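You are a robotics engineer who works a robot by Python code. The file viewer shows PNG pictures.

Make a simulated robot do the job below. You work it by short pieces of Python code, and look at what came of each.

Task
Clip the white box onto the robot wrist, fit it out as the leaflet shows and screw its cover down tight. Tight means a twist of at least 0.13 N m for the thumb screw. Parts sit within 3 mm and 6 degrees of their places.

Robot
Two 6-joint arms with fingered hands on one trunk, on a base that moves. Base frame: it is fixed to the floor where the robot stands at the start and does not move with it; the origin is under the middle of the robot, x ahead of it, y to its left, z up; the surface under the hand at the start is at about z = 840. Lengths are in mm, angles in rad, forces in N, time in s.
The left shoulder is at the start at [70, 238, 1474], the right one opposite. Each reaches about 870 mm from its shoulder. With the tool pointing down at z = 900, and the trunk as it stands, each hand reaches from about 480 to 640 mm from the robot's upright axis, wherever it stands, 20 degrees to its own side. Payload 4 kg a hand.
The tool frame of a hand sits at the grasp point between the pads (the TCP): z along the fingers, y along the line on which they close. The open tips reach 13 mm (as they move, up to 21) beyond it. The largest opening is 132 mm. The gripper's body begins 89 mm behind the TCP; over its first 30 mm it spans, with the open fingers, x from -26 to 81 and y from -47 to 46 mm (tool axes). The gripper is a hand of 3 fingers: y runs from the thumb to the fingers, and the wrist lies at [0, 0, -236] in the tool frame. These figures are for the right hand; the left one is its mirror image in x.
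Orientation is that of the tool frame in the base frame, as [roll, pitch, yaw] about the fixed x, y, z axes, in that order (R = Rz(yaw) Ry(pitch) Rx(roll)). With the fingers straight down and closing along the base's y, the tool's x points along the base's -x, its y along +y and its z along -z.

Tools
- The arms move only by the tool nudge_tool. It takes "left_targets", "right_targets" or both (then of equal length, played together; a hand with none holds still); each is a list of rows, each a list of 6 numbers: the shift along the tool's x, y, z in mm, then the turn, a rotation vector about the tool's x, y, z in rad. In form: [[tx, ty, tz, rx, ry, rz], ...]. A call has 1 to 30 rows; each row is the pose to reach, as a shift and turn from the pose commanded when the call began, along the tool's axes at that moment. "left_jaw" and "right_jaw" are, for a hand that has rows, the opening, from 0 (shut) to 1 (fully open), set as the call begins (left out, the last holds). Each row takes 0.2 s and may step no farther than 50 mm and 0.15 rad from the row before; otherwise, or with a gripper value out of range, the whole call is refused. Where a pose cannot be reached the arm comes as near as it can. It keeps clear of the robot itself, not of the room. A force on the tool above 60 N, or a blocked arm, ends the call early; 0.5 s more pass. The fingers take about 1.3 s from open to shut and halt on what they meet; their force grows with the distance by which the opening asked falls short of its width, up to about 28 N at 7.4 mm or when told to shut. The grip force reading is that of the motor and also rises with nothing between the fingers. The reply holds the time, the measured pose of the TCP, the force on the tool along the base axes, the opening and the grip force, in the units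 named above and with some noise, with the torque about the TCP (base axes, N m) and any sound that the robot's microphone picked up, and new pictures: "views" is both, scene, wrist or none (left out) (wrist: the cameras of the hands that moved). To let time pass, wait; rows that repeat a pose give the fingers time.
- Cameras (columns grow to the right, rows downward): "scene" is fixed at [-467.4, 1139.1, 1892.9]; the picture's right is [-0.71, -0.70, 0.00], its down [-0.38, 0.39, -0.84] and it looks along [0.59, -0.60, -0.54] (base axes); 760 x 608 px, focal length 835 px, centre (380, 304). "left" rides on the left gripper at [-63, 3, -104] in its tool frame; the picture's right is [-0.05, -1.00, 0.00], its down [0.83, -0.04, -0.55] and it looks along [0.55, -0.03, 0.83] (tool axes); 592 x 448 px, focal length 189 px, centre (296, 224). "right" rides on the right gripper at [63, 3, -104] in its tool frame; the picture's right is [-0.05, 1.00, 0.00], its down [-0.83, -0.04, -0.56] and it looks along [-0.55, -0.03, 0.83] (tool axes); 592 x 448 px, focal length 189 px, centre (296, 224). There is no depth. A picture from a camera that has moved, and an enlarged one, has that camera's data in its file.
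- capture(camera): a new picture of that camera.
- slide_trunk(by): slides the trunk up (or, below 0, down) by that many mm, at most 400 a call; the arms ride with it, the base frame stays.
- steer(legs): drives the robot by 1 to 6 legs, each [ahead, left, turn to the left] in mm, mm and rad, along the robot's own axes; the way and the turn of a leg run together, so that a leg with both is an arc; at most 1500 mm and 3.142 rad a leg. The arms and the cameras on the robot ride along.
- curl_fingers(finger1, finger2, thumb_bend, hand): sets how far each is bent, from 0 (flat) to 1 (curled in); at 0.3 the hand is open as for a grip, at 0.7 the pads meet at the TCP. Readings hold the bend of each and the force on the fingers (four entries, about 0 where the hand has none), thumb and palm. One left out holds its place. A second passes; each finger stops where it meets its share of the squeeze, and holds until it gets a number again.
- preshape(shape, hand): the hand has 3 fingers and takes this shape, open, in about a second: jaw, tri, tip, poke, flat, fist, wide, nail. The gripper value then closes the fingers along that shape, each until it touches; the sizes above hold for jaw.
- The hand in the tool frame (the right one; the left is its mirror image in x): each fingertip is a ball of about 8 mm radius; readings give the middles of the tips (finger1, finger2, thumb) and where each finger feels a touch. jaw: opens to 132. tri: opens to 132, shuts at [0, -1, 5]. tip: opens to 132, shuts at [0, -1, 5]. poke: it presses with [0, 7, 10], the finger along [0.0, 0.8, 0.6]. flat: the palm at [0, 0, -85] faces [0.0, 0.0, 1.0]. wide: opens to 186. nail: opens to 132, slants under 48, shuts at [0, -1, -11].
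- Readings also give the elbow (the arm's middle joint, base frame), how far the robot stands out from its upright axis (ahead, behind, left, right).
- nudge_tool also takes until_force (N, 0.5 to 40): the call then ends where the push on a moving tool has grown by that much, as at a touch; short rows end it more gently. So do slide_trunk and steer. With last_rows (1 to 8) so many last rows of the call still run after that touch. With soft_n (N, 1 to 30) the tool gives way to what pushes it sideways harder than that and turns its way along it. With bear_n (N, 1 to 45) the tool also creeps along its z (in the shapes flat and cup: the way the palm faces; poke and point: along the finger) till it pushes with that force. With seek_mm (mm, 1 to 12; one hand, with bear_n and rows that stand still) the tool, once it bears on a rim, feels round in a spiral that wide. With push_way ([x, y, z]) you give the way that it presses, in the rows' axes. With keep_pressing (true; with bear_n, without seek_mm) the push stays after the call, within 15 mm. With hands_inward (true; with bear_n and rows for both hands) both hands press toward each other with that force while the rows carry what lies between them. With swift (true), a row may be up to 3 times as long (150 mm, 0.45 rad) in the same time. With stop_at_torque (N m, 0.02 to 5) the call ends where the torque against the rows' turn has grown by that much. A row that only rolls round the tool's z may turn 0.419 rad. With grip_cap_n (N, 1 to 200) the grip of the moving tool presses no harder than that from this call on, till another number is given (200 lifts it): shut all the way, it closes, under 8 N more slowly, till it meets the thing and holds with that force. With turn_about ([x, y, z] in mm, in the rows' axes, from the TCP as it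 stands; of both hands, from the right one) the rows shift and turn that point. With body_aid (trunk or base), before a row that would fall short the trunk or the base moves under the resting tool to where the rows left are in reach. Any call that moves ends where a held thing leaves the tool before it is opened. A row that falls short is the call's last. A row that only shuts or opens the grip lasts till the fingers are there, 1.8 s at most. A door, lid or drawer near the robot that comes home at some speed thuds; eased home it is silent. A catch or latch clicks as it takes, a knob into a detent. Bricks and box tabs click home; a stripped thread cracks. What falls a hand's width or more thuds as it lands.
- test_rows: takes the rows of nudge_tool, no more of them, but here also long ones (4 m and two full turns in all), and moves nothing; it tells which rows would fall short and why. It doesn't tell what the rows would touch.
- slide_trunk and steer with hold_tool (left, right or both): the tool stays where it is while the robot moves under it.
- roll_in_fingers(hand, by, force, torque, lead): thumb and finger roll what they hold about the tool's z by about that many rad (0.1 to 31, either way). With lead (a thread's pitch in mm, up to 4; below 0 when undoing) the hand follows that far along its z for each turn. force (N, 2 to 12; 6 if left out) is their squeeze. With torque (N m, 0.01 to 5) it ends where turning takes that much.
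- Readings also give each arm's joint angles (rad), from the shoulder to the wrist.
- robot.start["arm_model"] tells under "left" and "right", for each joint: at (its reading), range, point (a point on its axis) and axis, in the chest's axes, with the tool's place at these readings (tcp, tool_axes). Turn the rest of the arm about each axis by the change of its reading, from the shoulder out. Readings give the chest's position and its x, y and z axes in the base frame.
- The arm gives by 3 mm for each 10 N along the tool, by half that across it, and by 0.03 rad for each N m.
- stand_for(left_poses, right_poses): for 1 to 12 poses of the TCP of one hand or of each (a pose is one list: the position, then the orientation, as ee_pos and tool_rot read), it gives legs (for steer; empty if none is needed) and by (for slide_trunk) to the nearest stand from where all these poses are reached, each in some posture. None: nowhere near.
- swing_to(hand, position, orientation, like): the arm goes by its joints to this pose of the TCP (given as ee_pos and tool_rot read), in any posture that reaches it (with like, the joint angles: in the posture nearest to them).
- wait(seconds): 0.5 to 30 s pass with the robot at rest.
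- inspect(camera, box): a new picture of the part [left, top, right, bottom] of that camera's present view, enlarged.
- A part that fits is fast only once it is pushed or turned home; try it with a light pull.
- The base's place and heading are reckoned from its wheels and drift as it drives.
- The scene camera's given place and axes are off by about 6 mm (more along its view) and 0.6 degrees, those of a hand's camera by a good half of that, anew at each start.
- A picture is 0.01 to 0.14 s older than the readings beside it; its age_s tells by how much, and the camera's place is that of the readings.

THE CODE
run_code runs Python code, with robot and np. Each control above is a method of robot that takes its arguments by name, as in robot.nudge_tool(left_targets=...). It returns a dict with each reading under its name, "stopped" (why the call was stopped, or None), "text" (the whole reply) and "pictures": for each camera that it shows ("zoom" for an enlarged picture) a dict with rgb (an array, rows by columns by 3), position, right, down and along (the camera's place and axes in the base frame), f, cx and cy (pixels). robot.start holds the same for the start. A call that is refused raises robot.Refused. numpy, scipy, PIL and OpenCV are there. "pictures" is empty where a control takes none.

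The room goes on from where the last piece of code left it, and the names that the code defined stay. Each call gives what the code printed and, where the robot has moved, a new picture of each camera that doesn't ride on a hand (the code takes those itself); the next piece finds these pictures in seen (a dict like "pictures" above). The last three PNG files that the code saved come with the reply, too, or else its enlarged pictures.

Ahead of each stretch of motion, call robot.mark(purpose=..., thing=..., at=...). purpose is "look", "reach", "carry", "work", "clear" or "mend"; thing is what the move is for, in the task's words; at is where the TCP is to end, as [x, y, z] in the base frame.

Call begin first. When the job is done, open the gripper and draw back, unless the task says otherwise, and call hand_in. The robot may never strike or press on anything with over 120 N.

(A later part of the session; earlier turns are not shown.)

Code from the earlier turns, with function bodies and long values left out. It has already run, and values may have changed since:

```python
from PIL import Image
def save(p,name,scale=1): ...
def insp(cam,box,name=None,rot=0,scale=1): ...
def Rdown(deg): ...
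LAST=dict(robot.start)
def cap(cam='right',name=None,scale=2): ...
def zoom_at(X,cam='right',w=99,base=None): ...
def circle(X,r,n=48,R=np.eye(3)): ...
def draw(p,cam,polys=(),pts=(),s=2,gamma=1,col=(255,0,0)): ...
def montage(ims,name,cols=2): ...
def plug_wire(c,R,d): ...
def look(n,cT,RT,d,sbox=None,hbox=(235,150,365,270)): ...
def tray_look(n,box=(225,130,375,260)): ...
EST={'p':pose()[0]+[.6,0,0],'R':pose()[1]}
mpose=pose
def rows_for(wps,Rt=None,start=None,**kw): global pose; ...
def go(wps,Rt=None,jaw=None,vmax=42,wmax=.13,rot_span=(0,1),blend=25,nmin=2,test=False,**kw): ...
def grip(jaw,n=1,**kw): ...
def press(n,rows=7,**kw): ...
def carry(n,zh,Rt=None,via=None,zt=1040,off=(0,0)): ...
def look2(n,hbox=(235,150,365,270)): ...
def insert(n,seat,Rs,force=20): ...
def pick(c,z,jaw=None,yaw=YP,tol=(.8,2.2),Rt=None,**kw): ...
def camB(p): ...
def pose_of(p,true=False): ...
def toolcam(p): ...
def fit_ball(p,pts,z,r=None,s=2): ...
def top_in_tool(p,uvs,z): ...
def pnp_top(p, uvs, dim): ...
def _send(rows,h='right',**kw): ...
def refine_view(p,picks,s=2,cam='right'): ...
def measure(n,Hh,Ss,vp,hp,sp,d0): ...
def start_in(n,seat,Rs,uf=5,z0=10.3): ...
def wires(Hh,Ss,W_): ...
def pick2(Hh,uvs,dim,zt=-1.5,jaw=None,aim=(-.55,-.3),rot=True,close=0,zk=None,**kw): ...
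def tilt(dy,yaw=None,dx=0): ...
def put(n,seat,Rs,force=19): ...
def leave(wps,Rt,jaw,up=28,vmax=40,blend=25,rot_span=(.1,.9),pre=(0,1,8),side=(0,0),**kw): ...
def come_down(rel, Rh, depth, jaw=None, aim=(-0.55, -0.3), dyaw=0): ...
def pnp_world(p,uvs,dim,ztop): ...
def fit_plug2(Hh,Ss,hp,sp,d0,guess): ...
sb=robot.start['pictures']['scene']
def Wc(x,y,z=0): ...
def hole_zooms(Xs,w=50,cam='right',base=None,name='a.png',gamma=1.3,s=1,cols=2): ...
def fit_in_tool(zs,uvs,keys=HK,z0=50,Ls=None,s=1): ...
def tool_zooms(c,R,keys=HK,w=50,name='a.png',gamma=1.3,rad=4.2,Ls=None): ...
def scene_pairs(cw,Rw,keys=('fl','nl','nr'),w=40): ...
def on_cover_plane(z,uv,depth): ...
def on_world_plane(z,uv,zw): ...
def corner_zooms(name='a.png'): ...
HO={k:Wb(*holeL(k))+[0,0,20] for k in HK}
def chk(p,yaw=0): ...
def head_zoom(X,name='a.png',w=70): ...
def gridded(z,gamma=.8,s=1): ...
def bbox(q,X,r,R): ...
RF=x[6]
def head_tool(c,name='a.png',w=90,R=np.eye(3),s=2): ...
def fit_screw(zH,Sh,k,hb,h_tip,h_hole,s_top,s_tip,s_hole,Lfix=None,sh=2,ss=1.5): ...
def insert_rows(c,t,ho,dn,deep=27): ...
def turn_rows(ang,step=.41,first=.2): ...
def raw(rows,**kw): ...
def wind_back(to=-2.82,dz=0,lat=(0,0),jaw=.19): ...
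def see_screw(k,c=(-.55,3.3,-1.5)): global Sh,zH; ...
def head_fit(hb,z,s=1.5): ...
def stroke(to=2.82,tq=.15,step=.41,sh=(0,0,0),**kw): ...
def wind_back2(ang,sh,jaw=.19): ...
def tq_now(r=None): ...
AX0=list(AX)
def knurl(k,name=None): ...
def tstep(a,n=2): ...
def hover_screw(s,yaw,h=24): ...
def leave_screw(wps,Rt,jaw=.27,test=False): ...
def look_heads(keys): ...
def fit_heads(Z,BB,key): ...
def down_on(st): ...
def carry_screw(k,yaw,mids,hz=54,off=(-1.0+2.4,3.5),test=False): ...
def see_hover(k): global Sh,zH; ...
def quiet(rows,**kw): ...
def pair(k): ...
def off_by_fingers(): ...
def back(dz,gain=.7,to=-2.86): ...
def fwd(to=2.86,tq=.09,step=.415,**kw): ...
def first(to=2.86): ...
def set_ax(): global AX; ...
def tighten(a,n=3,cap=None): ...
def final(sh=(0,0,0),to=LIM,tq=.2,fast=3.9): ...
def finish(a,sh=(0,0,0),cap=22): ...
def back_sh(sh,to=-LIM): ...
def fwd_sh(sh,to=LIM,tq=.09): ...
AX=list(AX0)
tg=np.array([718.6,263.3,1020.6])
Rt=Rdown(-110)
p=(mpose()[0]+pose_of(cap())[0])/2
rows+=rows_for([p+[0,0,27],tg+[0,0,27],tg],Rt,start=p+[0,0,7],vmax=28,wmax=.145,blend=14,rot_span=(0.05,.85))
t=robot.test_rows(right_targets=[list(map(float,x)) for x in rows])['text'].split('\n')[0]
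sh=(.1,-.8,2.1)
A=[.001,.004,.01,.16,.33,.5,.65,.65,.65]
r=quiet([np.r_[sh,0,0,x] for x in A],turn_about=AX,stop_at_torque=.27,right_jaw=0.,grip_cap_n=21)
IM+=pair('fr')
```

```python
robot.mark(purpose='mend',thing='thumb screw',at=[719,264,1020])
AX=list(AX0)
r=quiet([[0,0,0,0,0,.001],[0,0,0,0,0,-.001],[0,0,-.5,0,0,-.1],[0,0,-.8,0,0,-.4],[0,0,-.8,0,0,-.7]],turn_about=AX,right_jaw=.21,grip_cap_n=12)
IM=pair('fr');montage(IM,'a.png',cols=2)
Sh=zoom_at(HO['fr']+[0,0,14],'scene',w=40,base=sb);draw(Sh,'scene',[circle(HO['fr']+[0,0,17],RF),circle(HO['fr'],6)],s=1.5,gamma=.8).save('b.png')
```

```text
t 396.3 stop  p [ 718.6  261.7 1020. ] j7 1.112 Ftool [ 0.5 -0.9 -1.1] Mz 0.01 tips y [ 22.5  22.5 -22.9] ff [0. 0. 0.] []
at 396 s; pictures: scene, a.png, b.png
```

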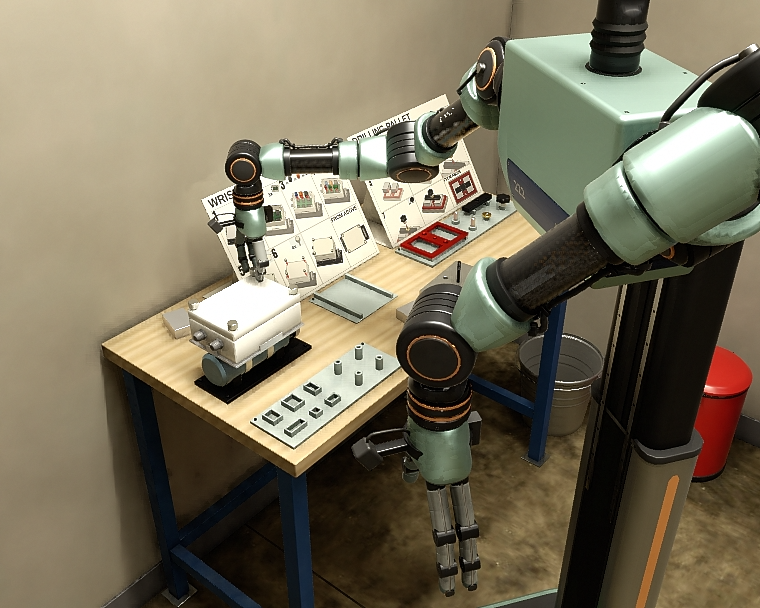

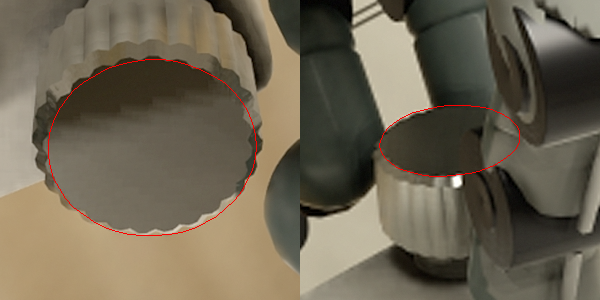

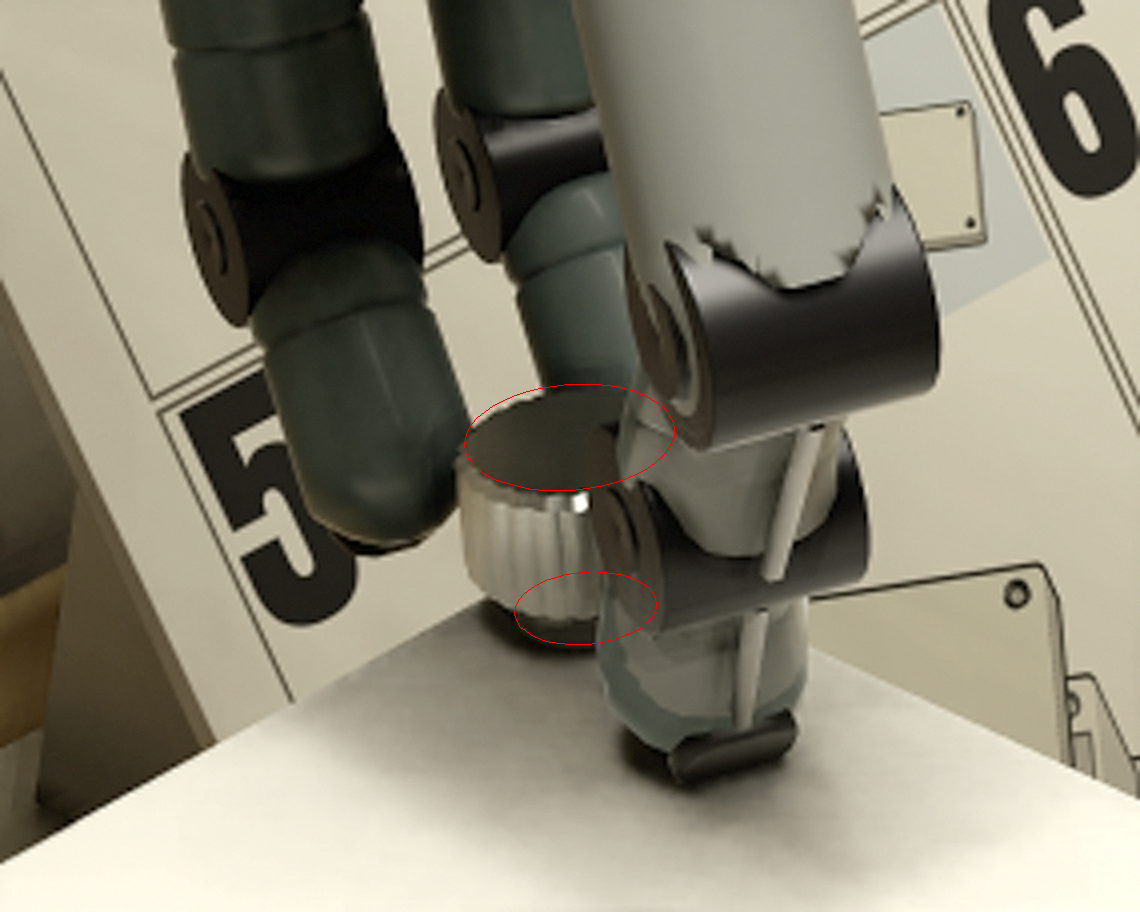

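```python
robot.mark(purpose='work',thing='thumb screw',at=[719,264,1020])
r=quiet([[0.]*6],right_jaw=0.,grip_cap_n=12)
y=np.array(LAST['right_fingertips'])[:,1]
if min(y[0],y[1])>9.5:
    m=tighten(.35,4,cap=22)
IM+=pair('fr');montage(IM,'a.png',cols=4)
```

```text
t 397.9 stop  p [ 717.3  261.4 1020.5] j7 1.117 Ftool [ -7.1  -5.8 -11.9] Mz 0.14 tips y [10.7  4.  -9.8] ff [5.9 2.4 2.3] []
at 398 s; pictures: scene, a.png
```

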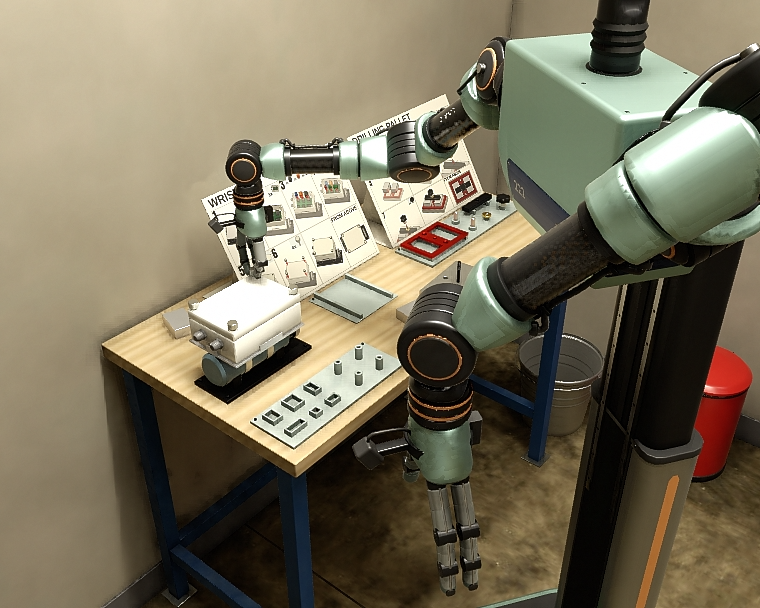

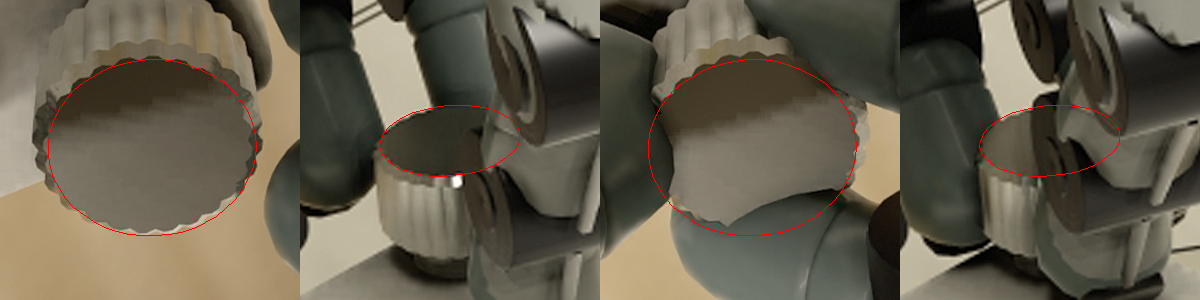

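```python
print('\n'.join(l for l in LAST['text'].split('\n') if not l.startswith('left')))
zH=head_tool(np.array([-1,3.45,-1.2]),w=110,s=1.5)
Sh=zoom_at(HO['fr']+[0,0,14],'scene',w=40,base=sb);draw(Sh,'scene',[circle(HO['fr']+[0,0,16.5],RF)],s=1.3,gamma=.7).save('b.png')
```

```text
t: 397.9
right_ee_pos: [717.1, 261.0, 1021.5]
right_tool_rot: [3.139, 0.003, 1.27]
right_wrist_force: [-7.7, -5.0, 11.9]
right_mean force: [-0.39, -0.68, 2.72]
right_moment: [0.28, 0.02, 0.14]
right_grip_width: 2.7
right_finger_force: 8.3
right_shape: tip
right_bend: [0.68, 0.72, 0.69]
right_finger forces: [5.9, 2.4, 0.0, 0.0, 2.3, 0.0]
right_fingertips: [[11.8, 10.7, 4.9], [-12.3, 4.0, 4.1], [0.1, -9.8, 3.8]]
right_touch: [[9.3, 9.7, 4.1], [-8.4, 5.9, 4.7], [-0.2, -4.7, 3.5]]
right_joint angles: [0.241, 0.796, 0.0, 1.227, 0.763, -1.566, 1.117]
right_elbow: [482.9, 45.4, 1281.3]
right joints allow a turn about the tool's z of: [1.745, -4.014]
trunk travel left (down, up): [-938.0, 2.0]
robot x, y, heading: [3.4, 141.2, 1.06]
stands out: [544.0, 246.0, 538.0, 615.0]
chest position: [4.1, 144.5, 1491.4]
chest axes: [[0.4911, 0.8711, -0.0018], [-0.8711, 0.4911, 0.0003], [0.0012, 0.0014, 1.0]]
at 398 s; pictures: a.png, b.png
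```

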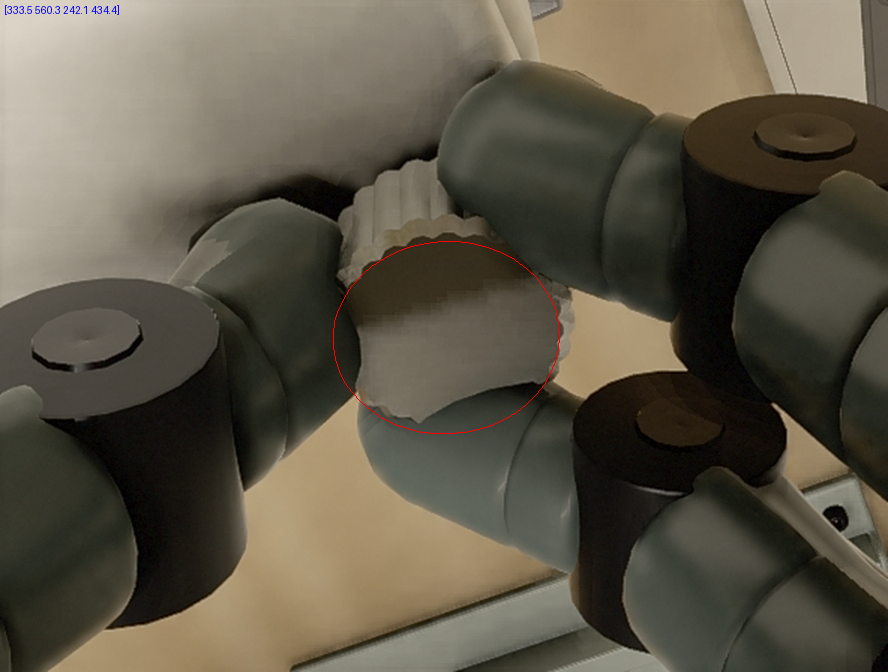

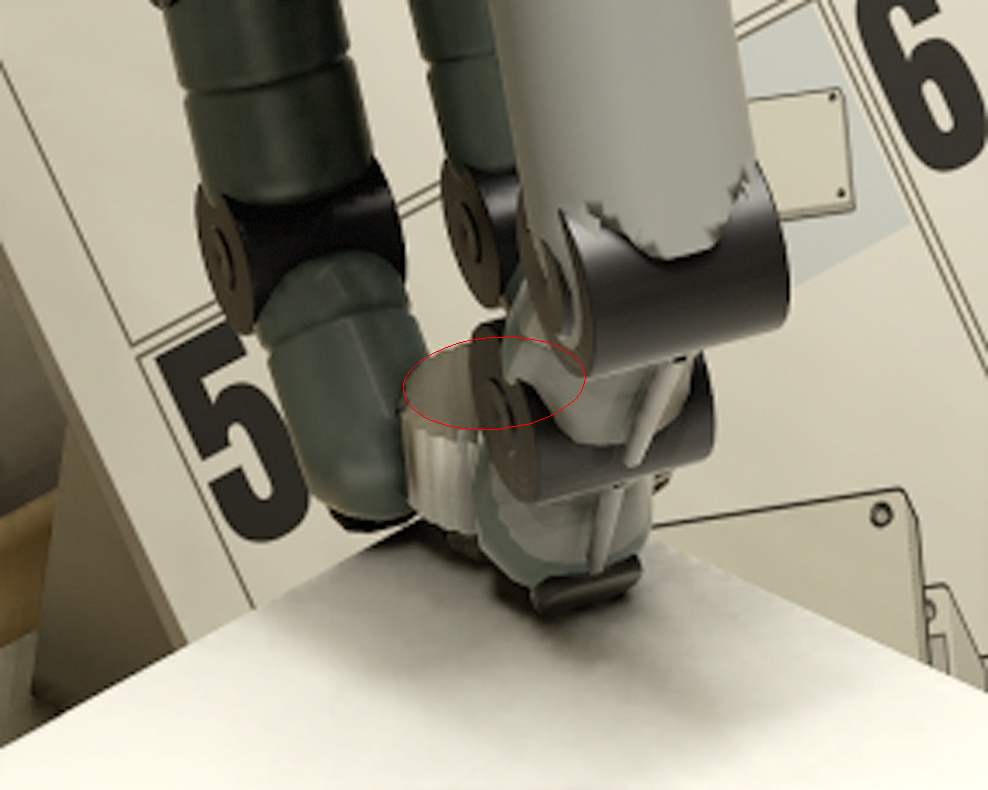

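```python
AX=[1.0,3.5,5.]
rows=[[0,0,0,0,0,a] for a in (.1,.2,.3,.3,.3,.3)]
r=quiet(rows,turn_about=AX);print(r['right_mean force'],r['right_wrist_force'],r['right_moment']);tq_now(r)
IM=pair('fr');montage(IM,'a.png',cols=2)
```

```text
t 399.2 stop  p [ 718.1  264.9 1020.2] j7 1.417 Ftool [ 0.2 -2.1 -0.5] Mz 0.04 tips y [ 6.8  2.5 -7.7] ff [13.8 10.7  9.3] []
[-1.72, 2.02, 0.2] [-1.6, 1.3, 0.5] [0.0, -0.01, 0.04]
   torque on screw (cw +): 0.035   raw Mz 0.040  F tool [ 0.7 -2.6 -0.2] j7 1.417
at 399 s; pictures: scene, a.png
```

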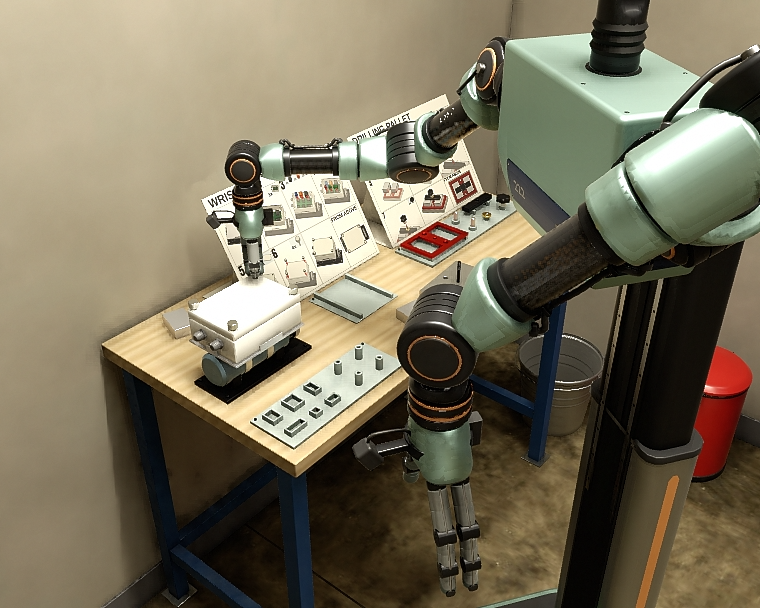

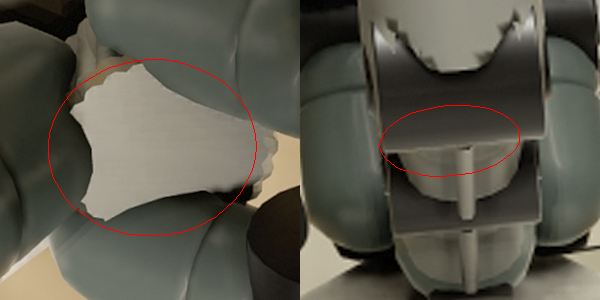

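```python
BX=[272,186,334,233]
Z0=insp('right',BX)
r=quiet([[0,0,0,0,0,a] for a in (.13,.13,.13)],turn_about=AX);print(r['right_mean force'],r['right_wrist_force'],r['right_moment']);tq_now(r)
Z1=insp('right',BX)
montage([gridded(Z0,.6,1.2),gridded(Z1,.6,1.2)],'a.png')
```

```text
t 399.9 stop  p [ 718.5  264.8 1020.1] j7 1.541 Ftool [-0.3 -3.6  0.2] Mz 0.1 tips y [ 6.4  2.5 -7.7] ff [15.7 10.9  9. ] []
[-1.9, 2.01, -0.3] [-2.9, 2.2, -0.2] [0.0, 0.01, 0.1]
   torque on screw (cw +): 0.096   raw Mz 0.100  F tool [ 0.2 -2.8  0.3] j7 1.541
at 400 s; pictures: scene, a.png
```

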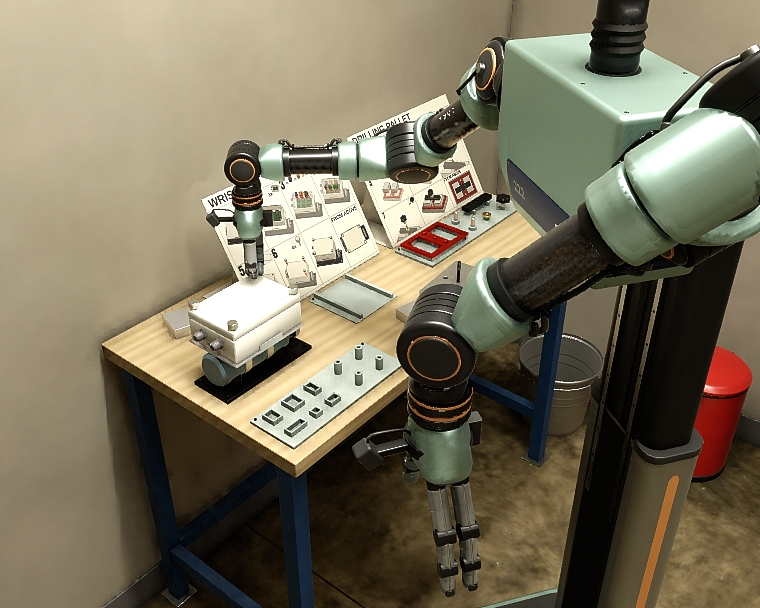

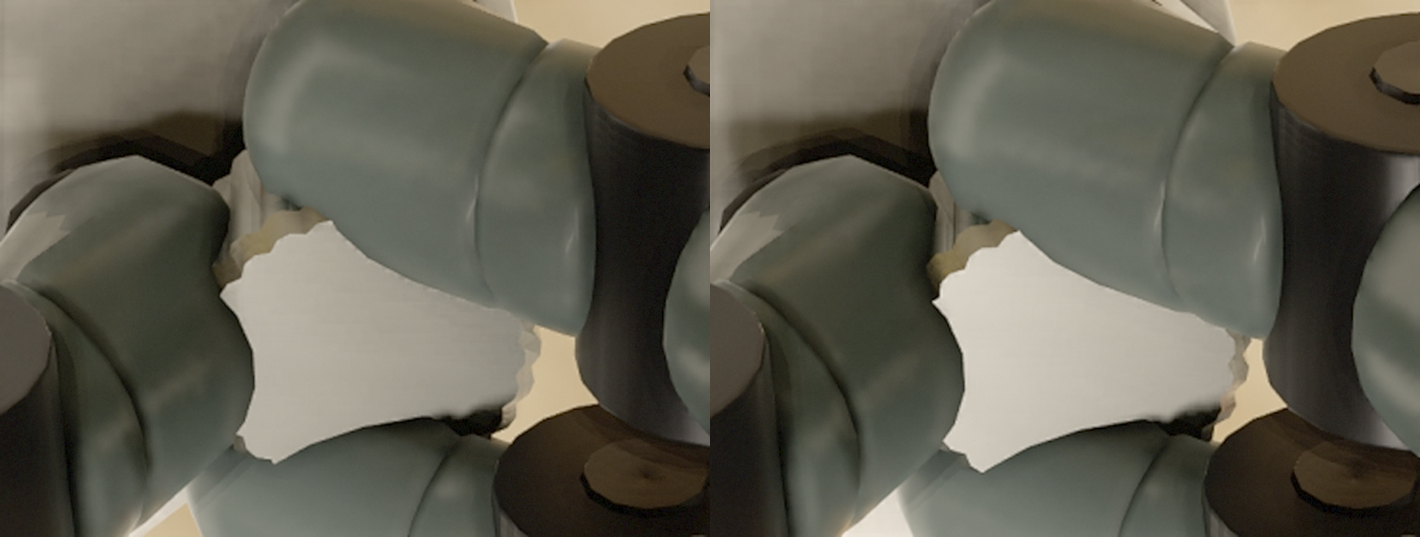

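```python
r=quiet([[0,0,0,0,0,a] for a in (.12,.24,.24,.24)],turn_about=AX);print(r['right_mean force'],r['right_wrist_force'],r['right_moment']);tq_now(r)
Z2=insp('right',BX)
montage([gridded(Z1,.6,1.2),gridded(Z2,.6,1.2)],'a.png')
```

```text
t 400.8 stop  p [ 719.1  266.2 1019.6] j7 1.77 Ftool [ 1.6 -2.9  0.6] Mz 0.14 tips y [ 3.3  3.1 -7.7] ff [22.9 14.2  9.6] []
[-1.52, 2.49, 0.16] [-0.4, 3.3, -0.6] [-0.01, 0.09, 0.14]
   torque on screw (cw +): 0.137   raw Mz 0.140  F tool [ 0.2 -2.9 -0.2] j7 1.77
at 401 s; pictures: scene, a.png
```

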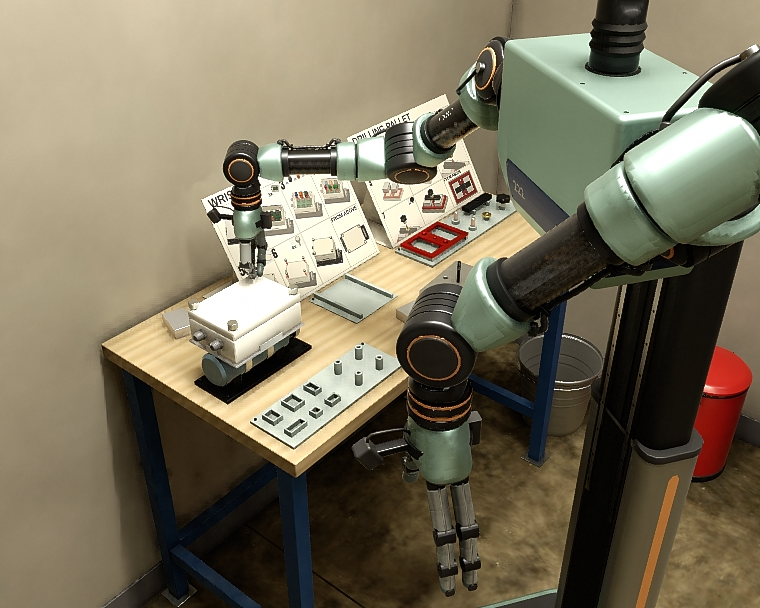

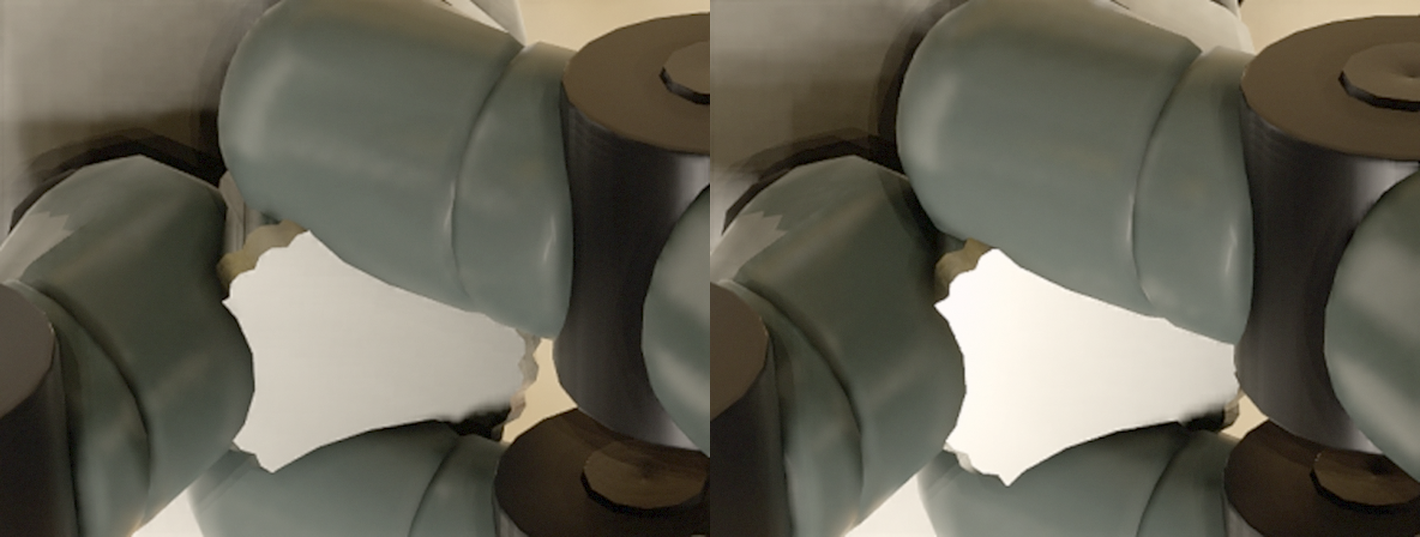

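```python
r=quiet([[0,0,0,0,0,a] for a in (.12,.24,.35,.35,.35)],turn_about=AX);print(r['right_mean force'],r['right_wrist_force'],r['right_moment']);tq_now(r)
Z3=insp('right',BX)
montage([gridded(Z2,.6,1.2),gridded(Z3,.6,1.2)],'a.png')
```

```text
t 401.9 stop  p [ 721.   268.  1019.2] j7 2.129 Ftool [ 1.2 -4.6  0. ] Mz 0.02 tips y [ 1.2  1.9 -5.3] ff [13.6 11.6  8.5] []
[0.24, 4.22, 0.14] [0.0, 4.7, 0.0] [-0.01, 0.03, 0.02]
   torque on screw (cw +): 0.012   raw Mz 0.020  F tool [ 1.3 -4.  -0.1] j7 2.129
at 402 s; pictures: scene, a.png
```

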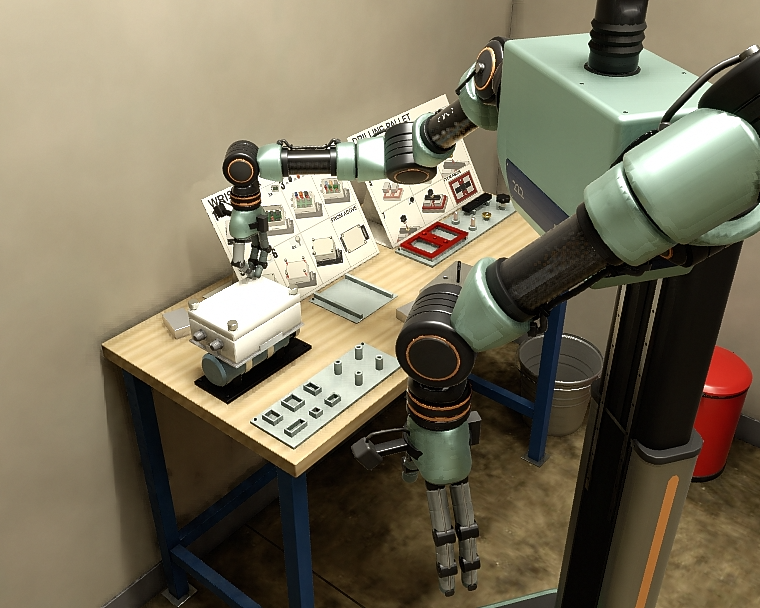

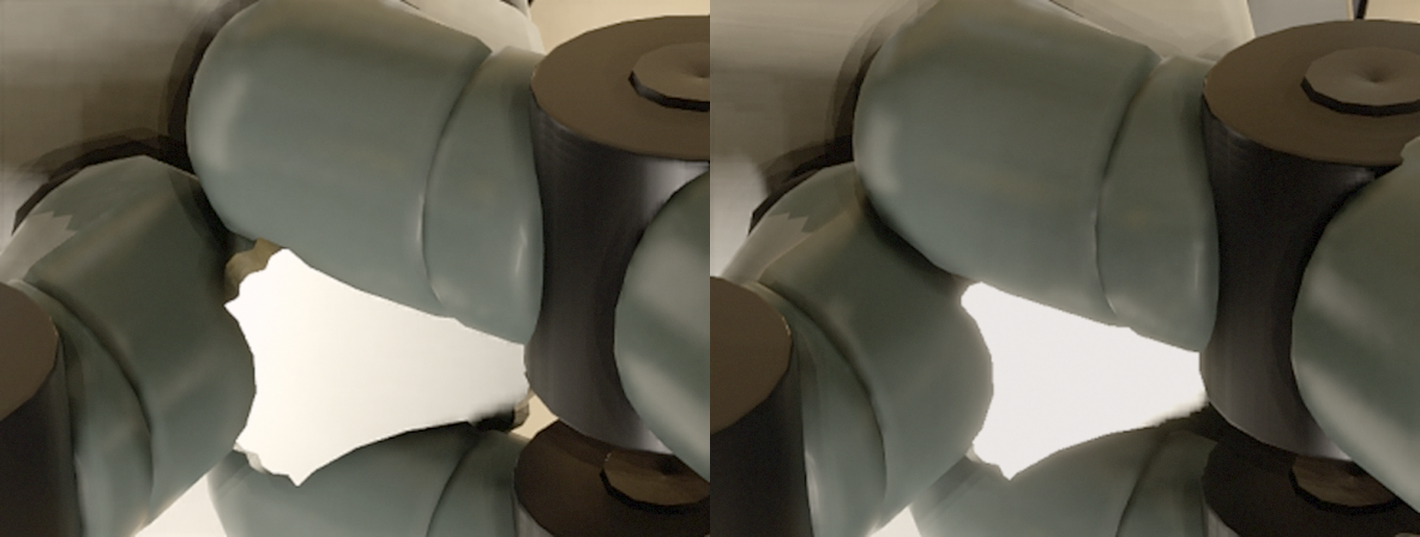

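```python
print([l for l in LAST['text'].split('\n') if 'heard' in l])
robot.mark(purpose='clear',thing='thumb screw',at=[716,262,1052])
dn=mpose()[1].T@[0,0,1.]
rows=[[0,0,0,0,0,.001],[0,0,0,0,0,0]]+[np.r_[dn*z,0,0,0] for z in (4,16,30,34)]
r=quiet(rows,right_jaw=.3,grip_cap_n=12)
Sh=zoom_at(HO['fr']+[0,0,14],'scene',w=40,base=sb);draw(Sh,'scene',[circle(HO['fr']+[0,0,17],RF),circle(HO['fr'],6)],s=1.5,gamma=.8).save('b.png')
zH=zoom_at(HO['fr']+[0,0,14],'right',w=70);save(zH,'a.png',1.3)
```

```text
[]
t 404.6 stop  p [ 718.8  266.6 1053.1] j7 2.178 Ftool [0.1 0.1 0.2] Mz 0.01 tips y [ 28.1  28.2 -29.1] ff [0.1 0.  0. ] []
at 405 s; pictures: scene, b.png, a.png
```

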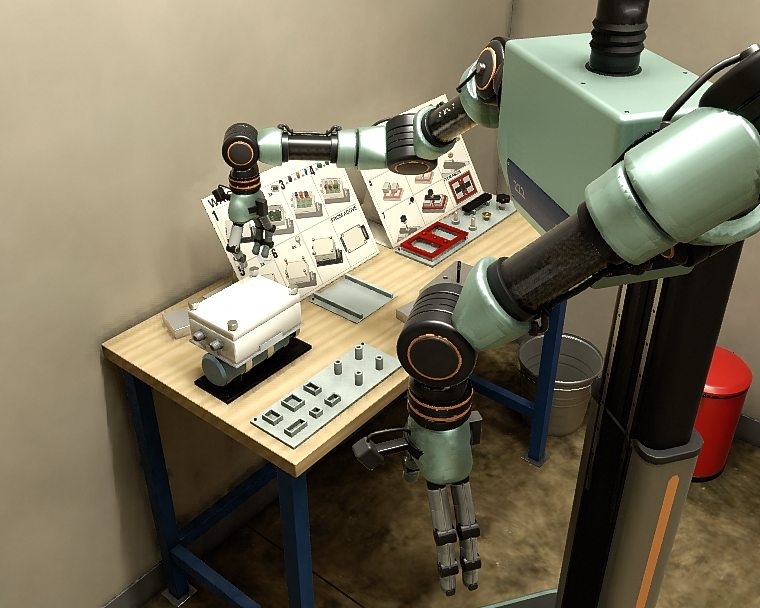

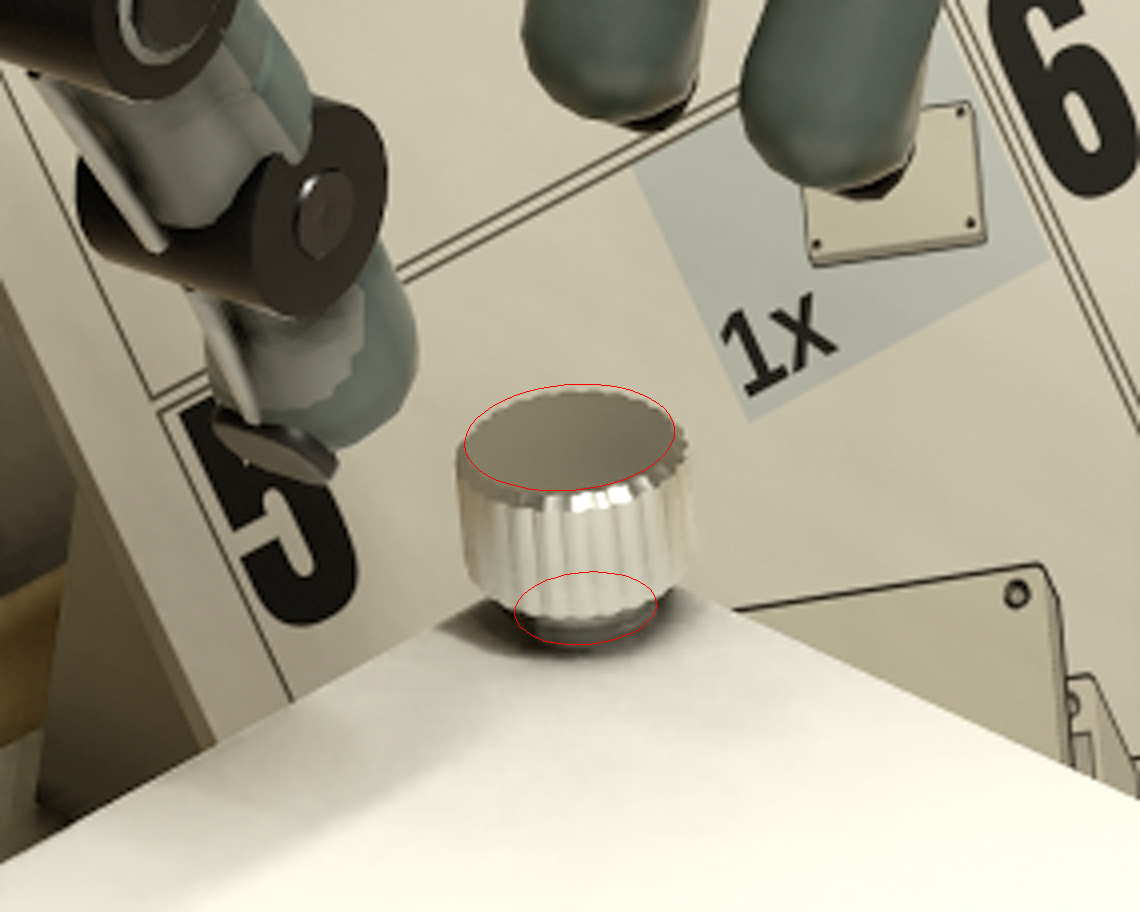

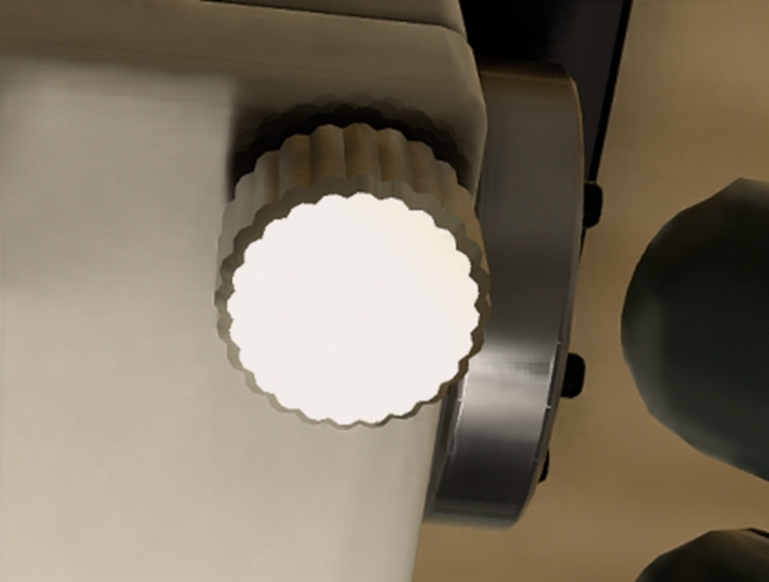

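```python
robot.mark(purpose='clear',thing='white box',at=[510,285,1050])
wps=[np.array([640,275,1075.]),np.array([510,285,1050.])]
rows=rows_for(wps,EST['R'],vmax=38,blend=30)
t=robot.test_rows(right_targets=[list(map(float,x)) for x in rows])['text'].split('\n')[0];print(len(rows),t)
if 'every row' in t:
    r=quiet(rows,right_jaw=1.,grip_cap_n=200)
    insp('scene',[175,250,335,400],'a.png',scale=1.5)
    now=cap('scene');montage([Image.fromarray(sb['rgb']),Image.fromarray(now['rgb'])],'b.png')
```

```text
9 every row is in reach
t 407.6 stop  p [ 511.   283.9 1050.6] j7 2.676 Ftool [-0.4  0.4 -0.3] Mz -0.02 tips y [ 74.   73.8 -76. ] ff [0.1 0.  0.1] []
at 408 s; pictures: scene, a.png, b.png
```

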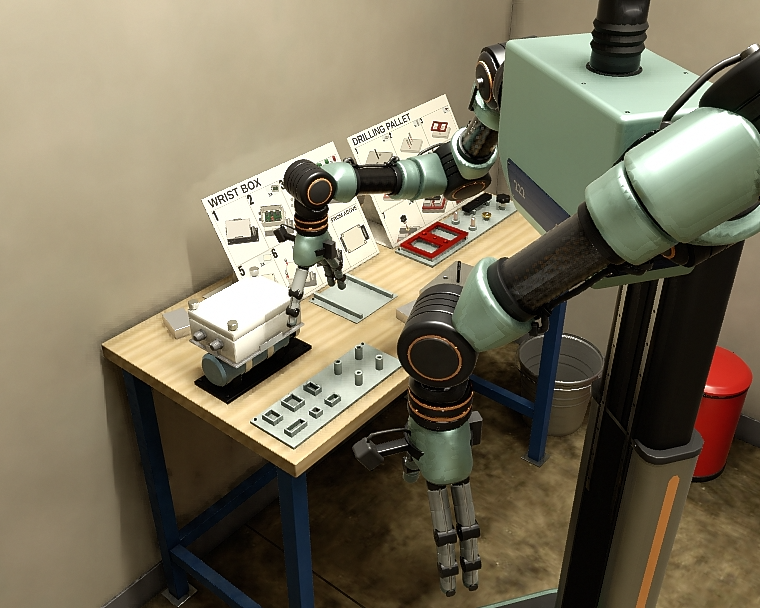

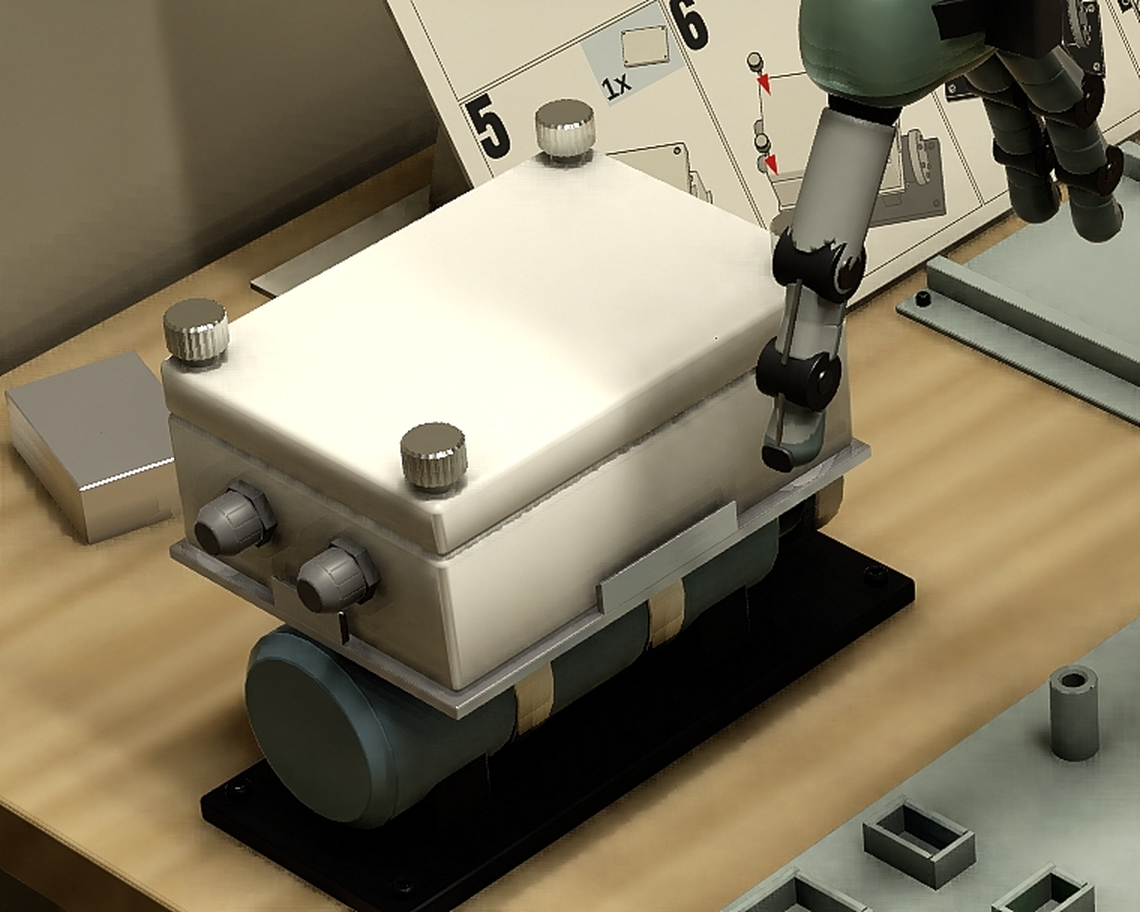

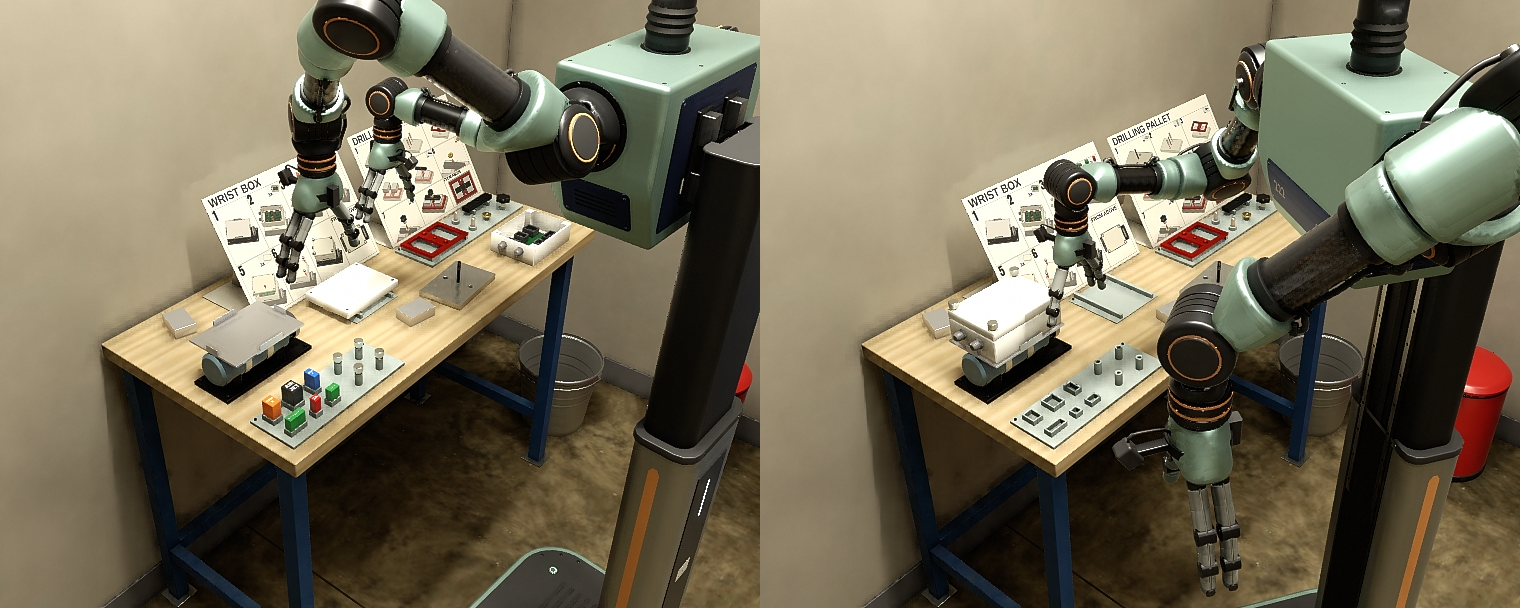

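```python
h=cap('right');draw(h,'right',[circle(HO[k]+[0,0,16.5],RF) for k in ('nl','nr')],s=1.5).save('a.png')
z=zoom_at(HO['nr']+[0,0,10],'right',w=120,base=h);draw(z,'right',[circle(HO['nr']+[0,0,16.5],RF)],s=1.2).save('b.png')
```

```text
at 408 s; pictures: a.png, b.png
```

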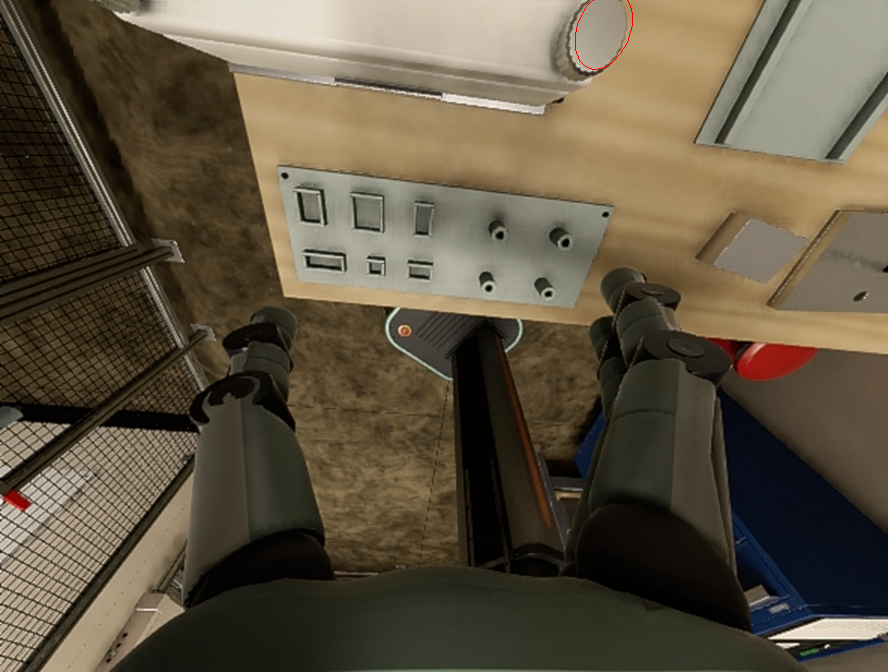

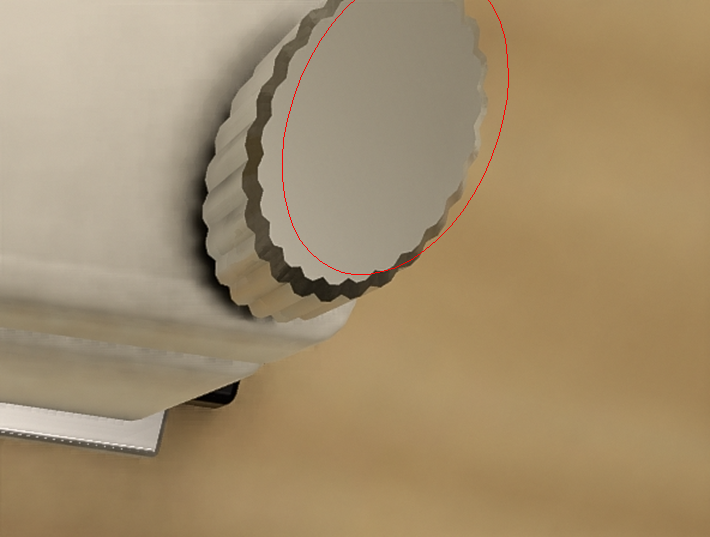

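Request:
hand_in()

```text
Handed in.
```

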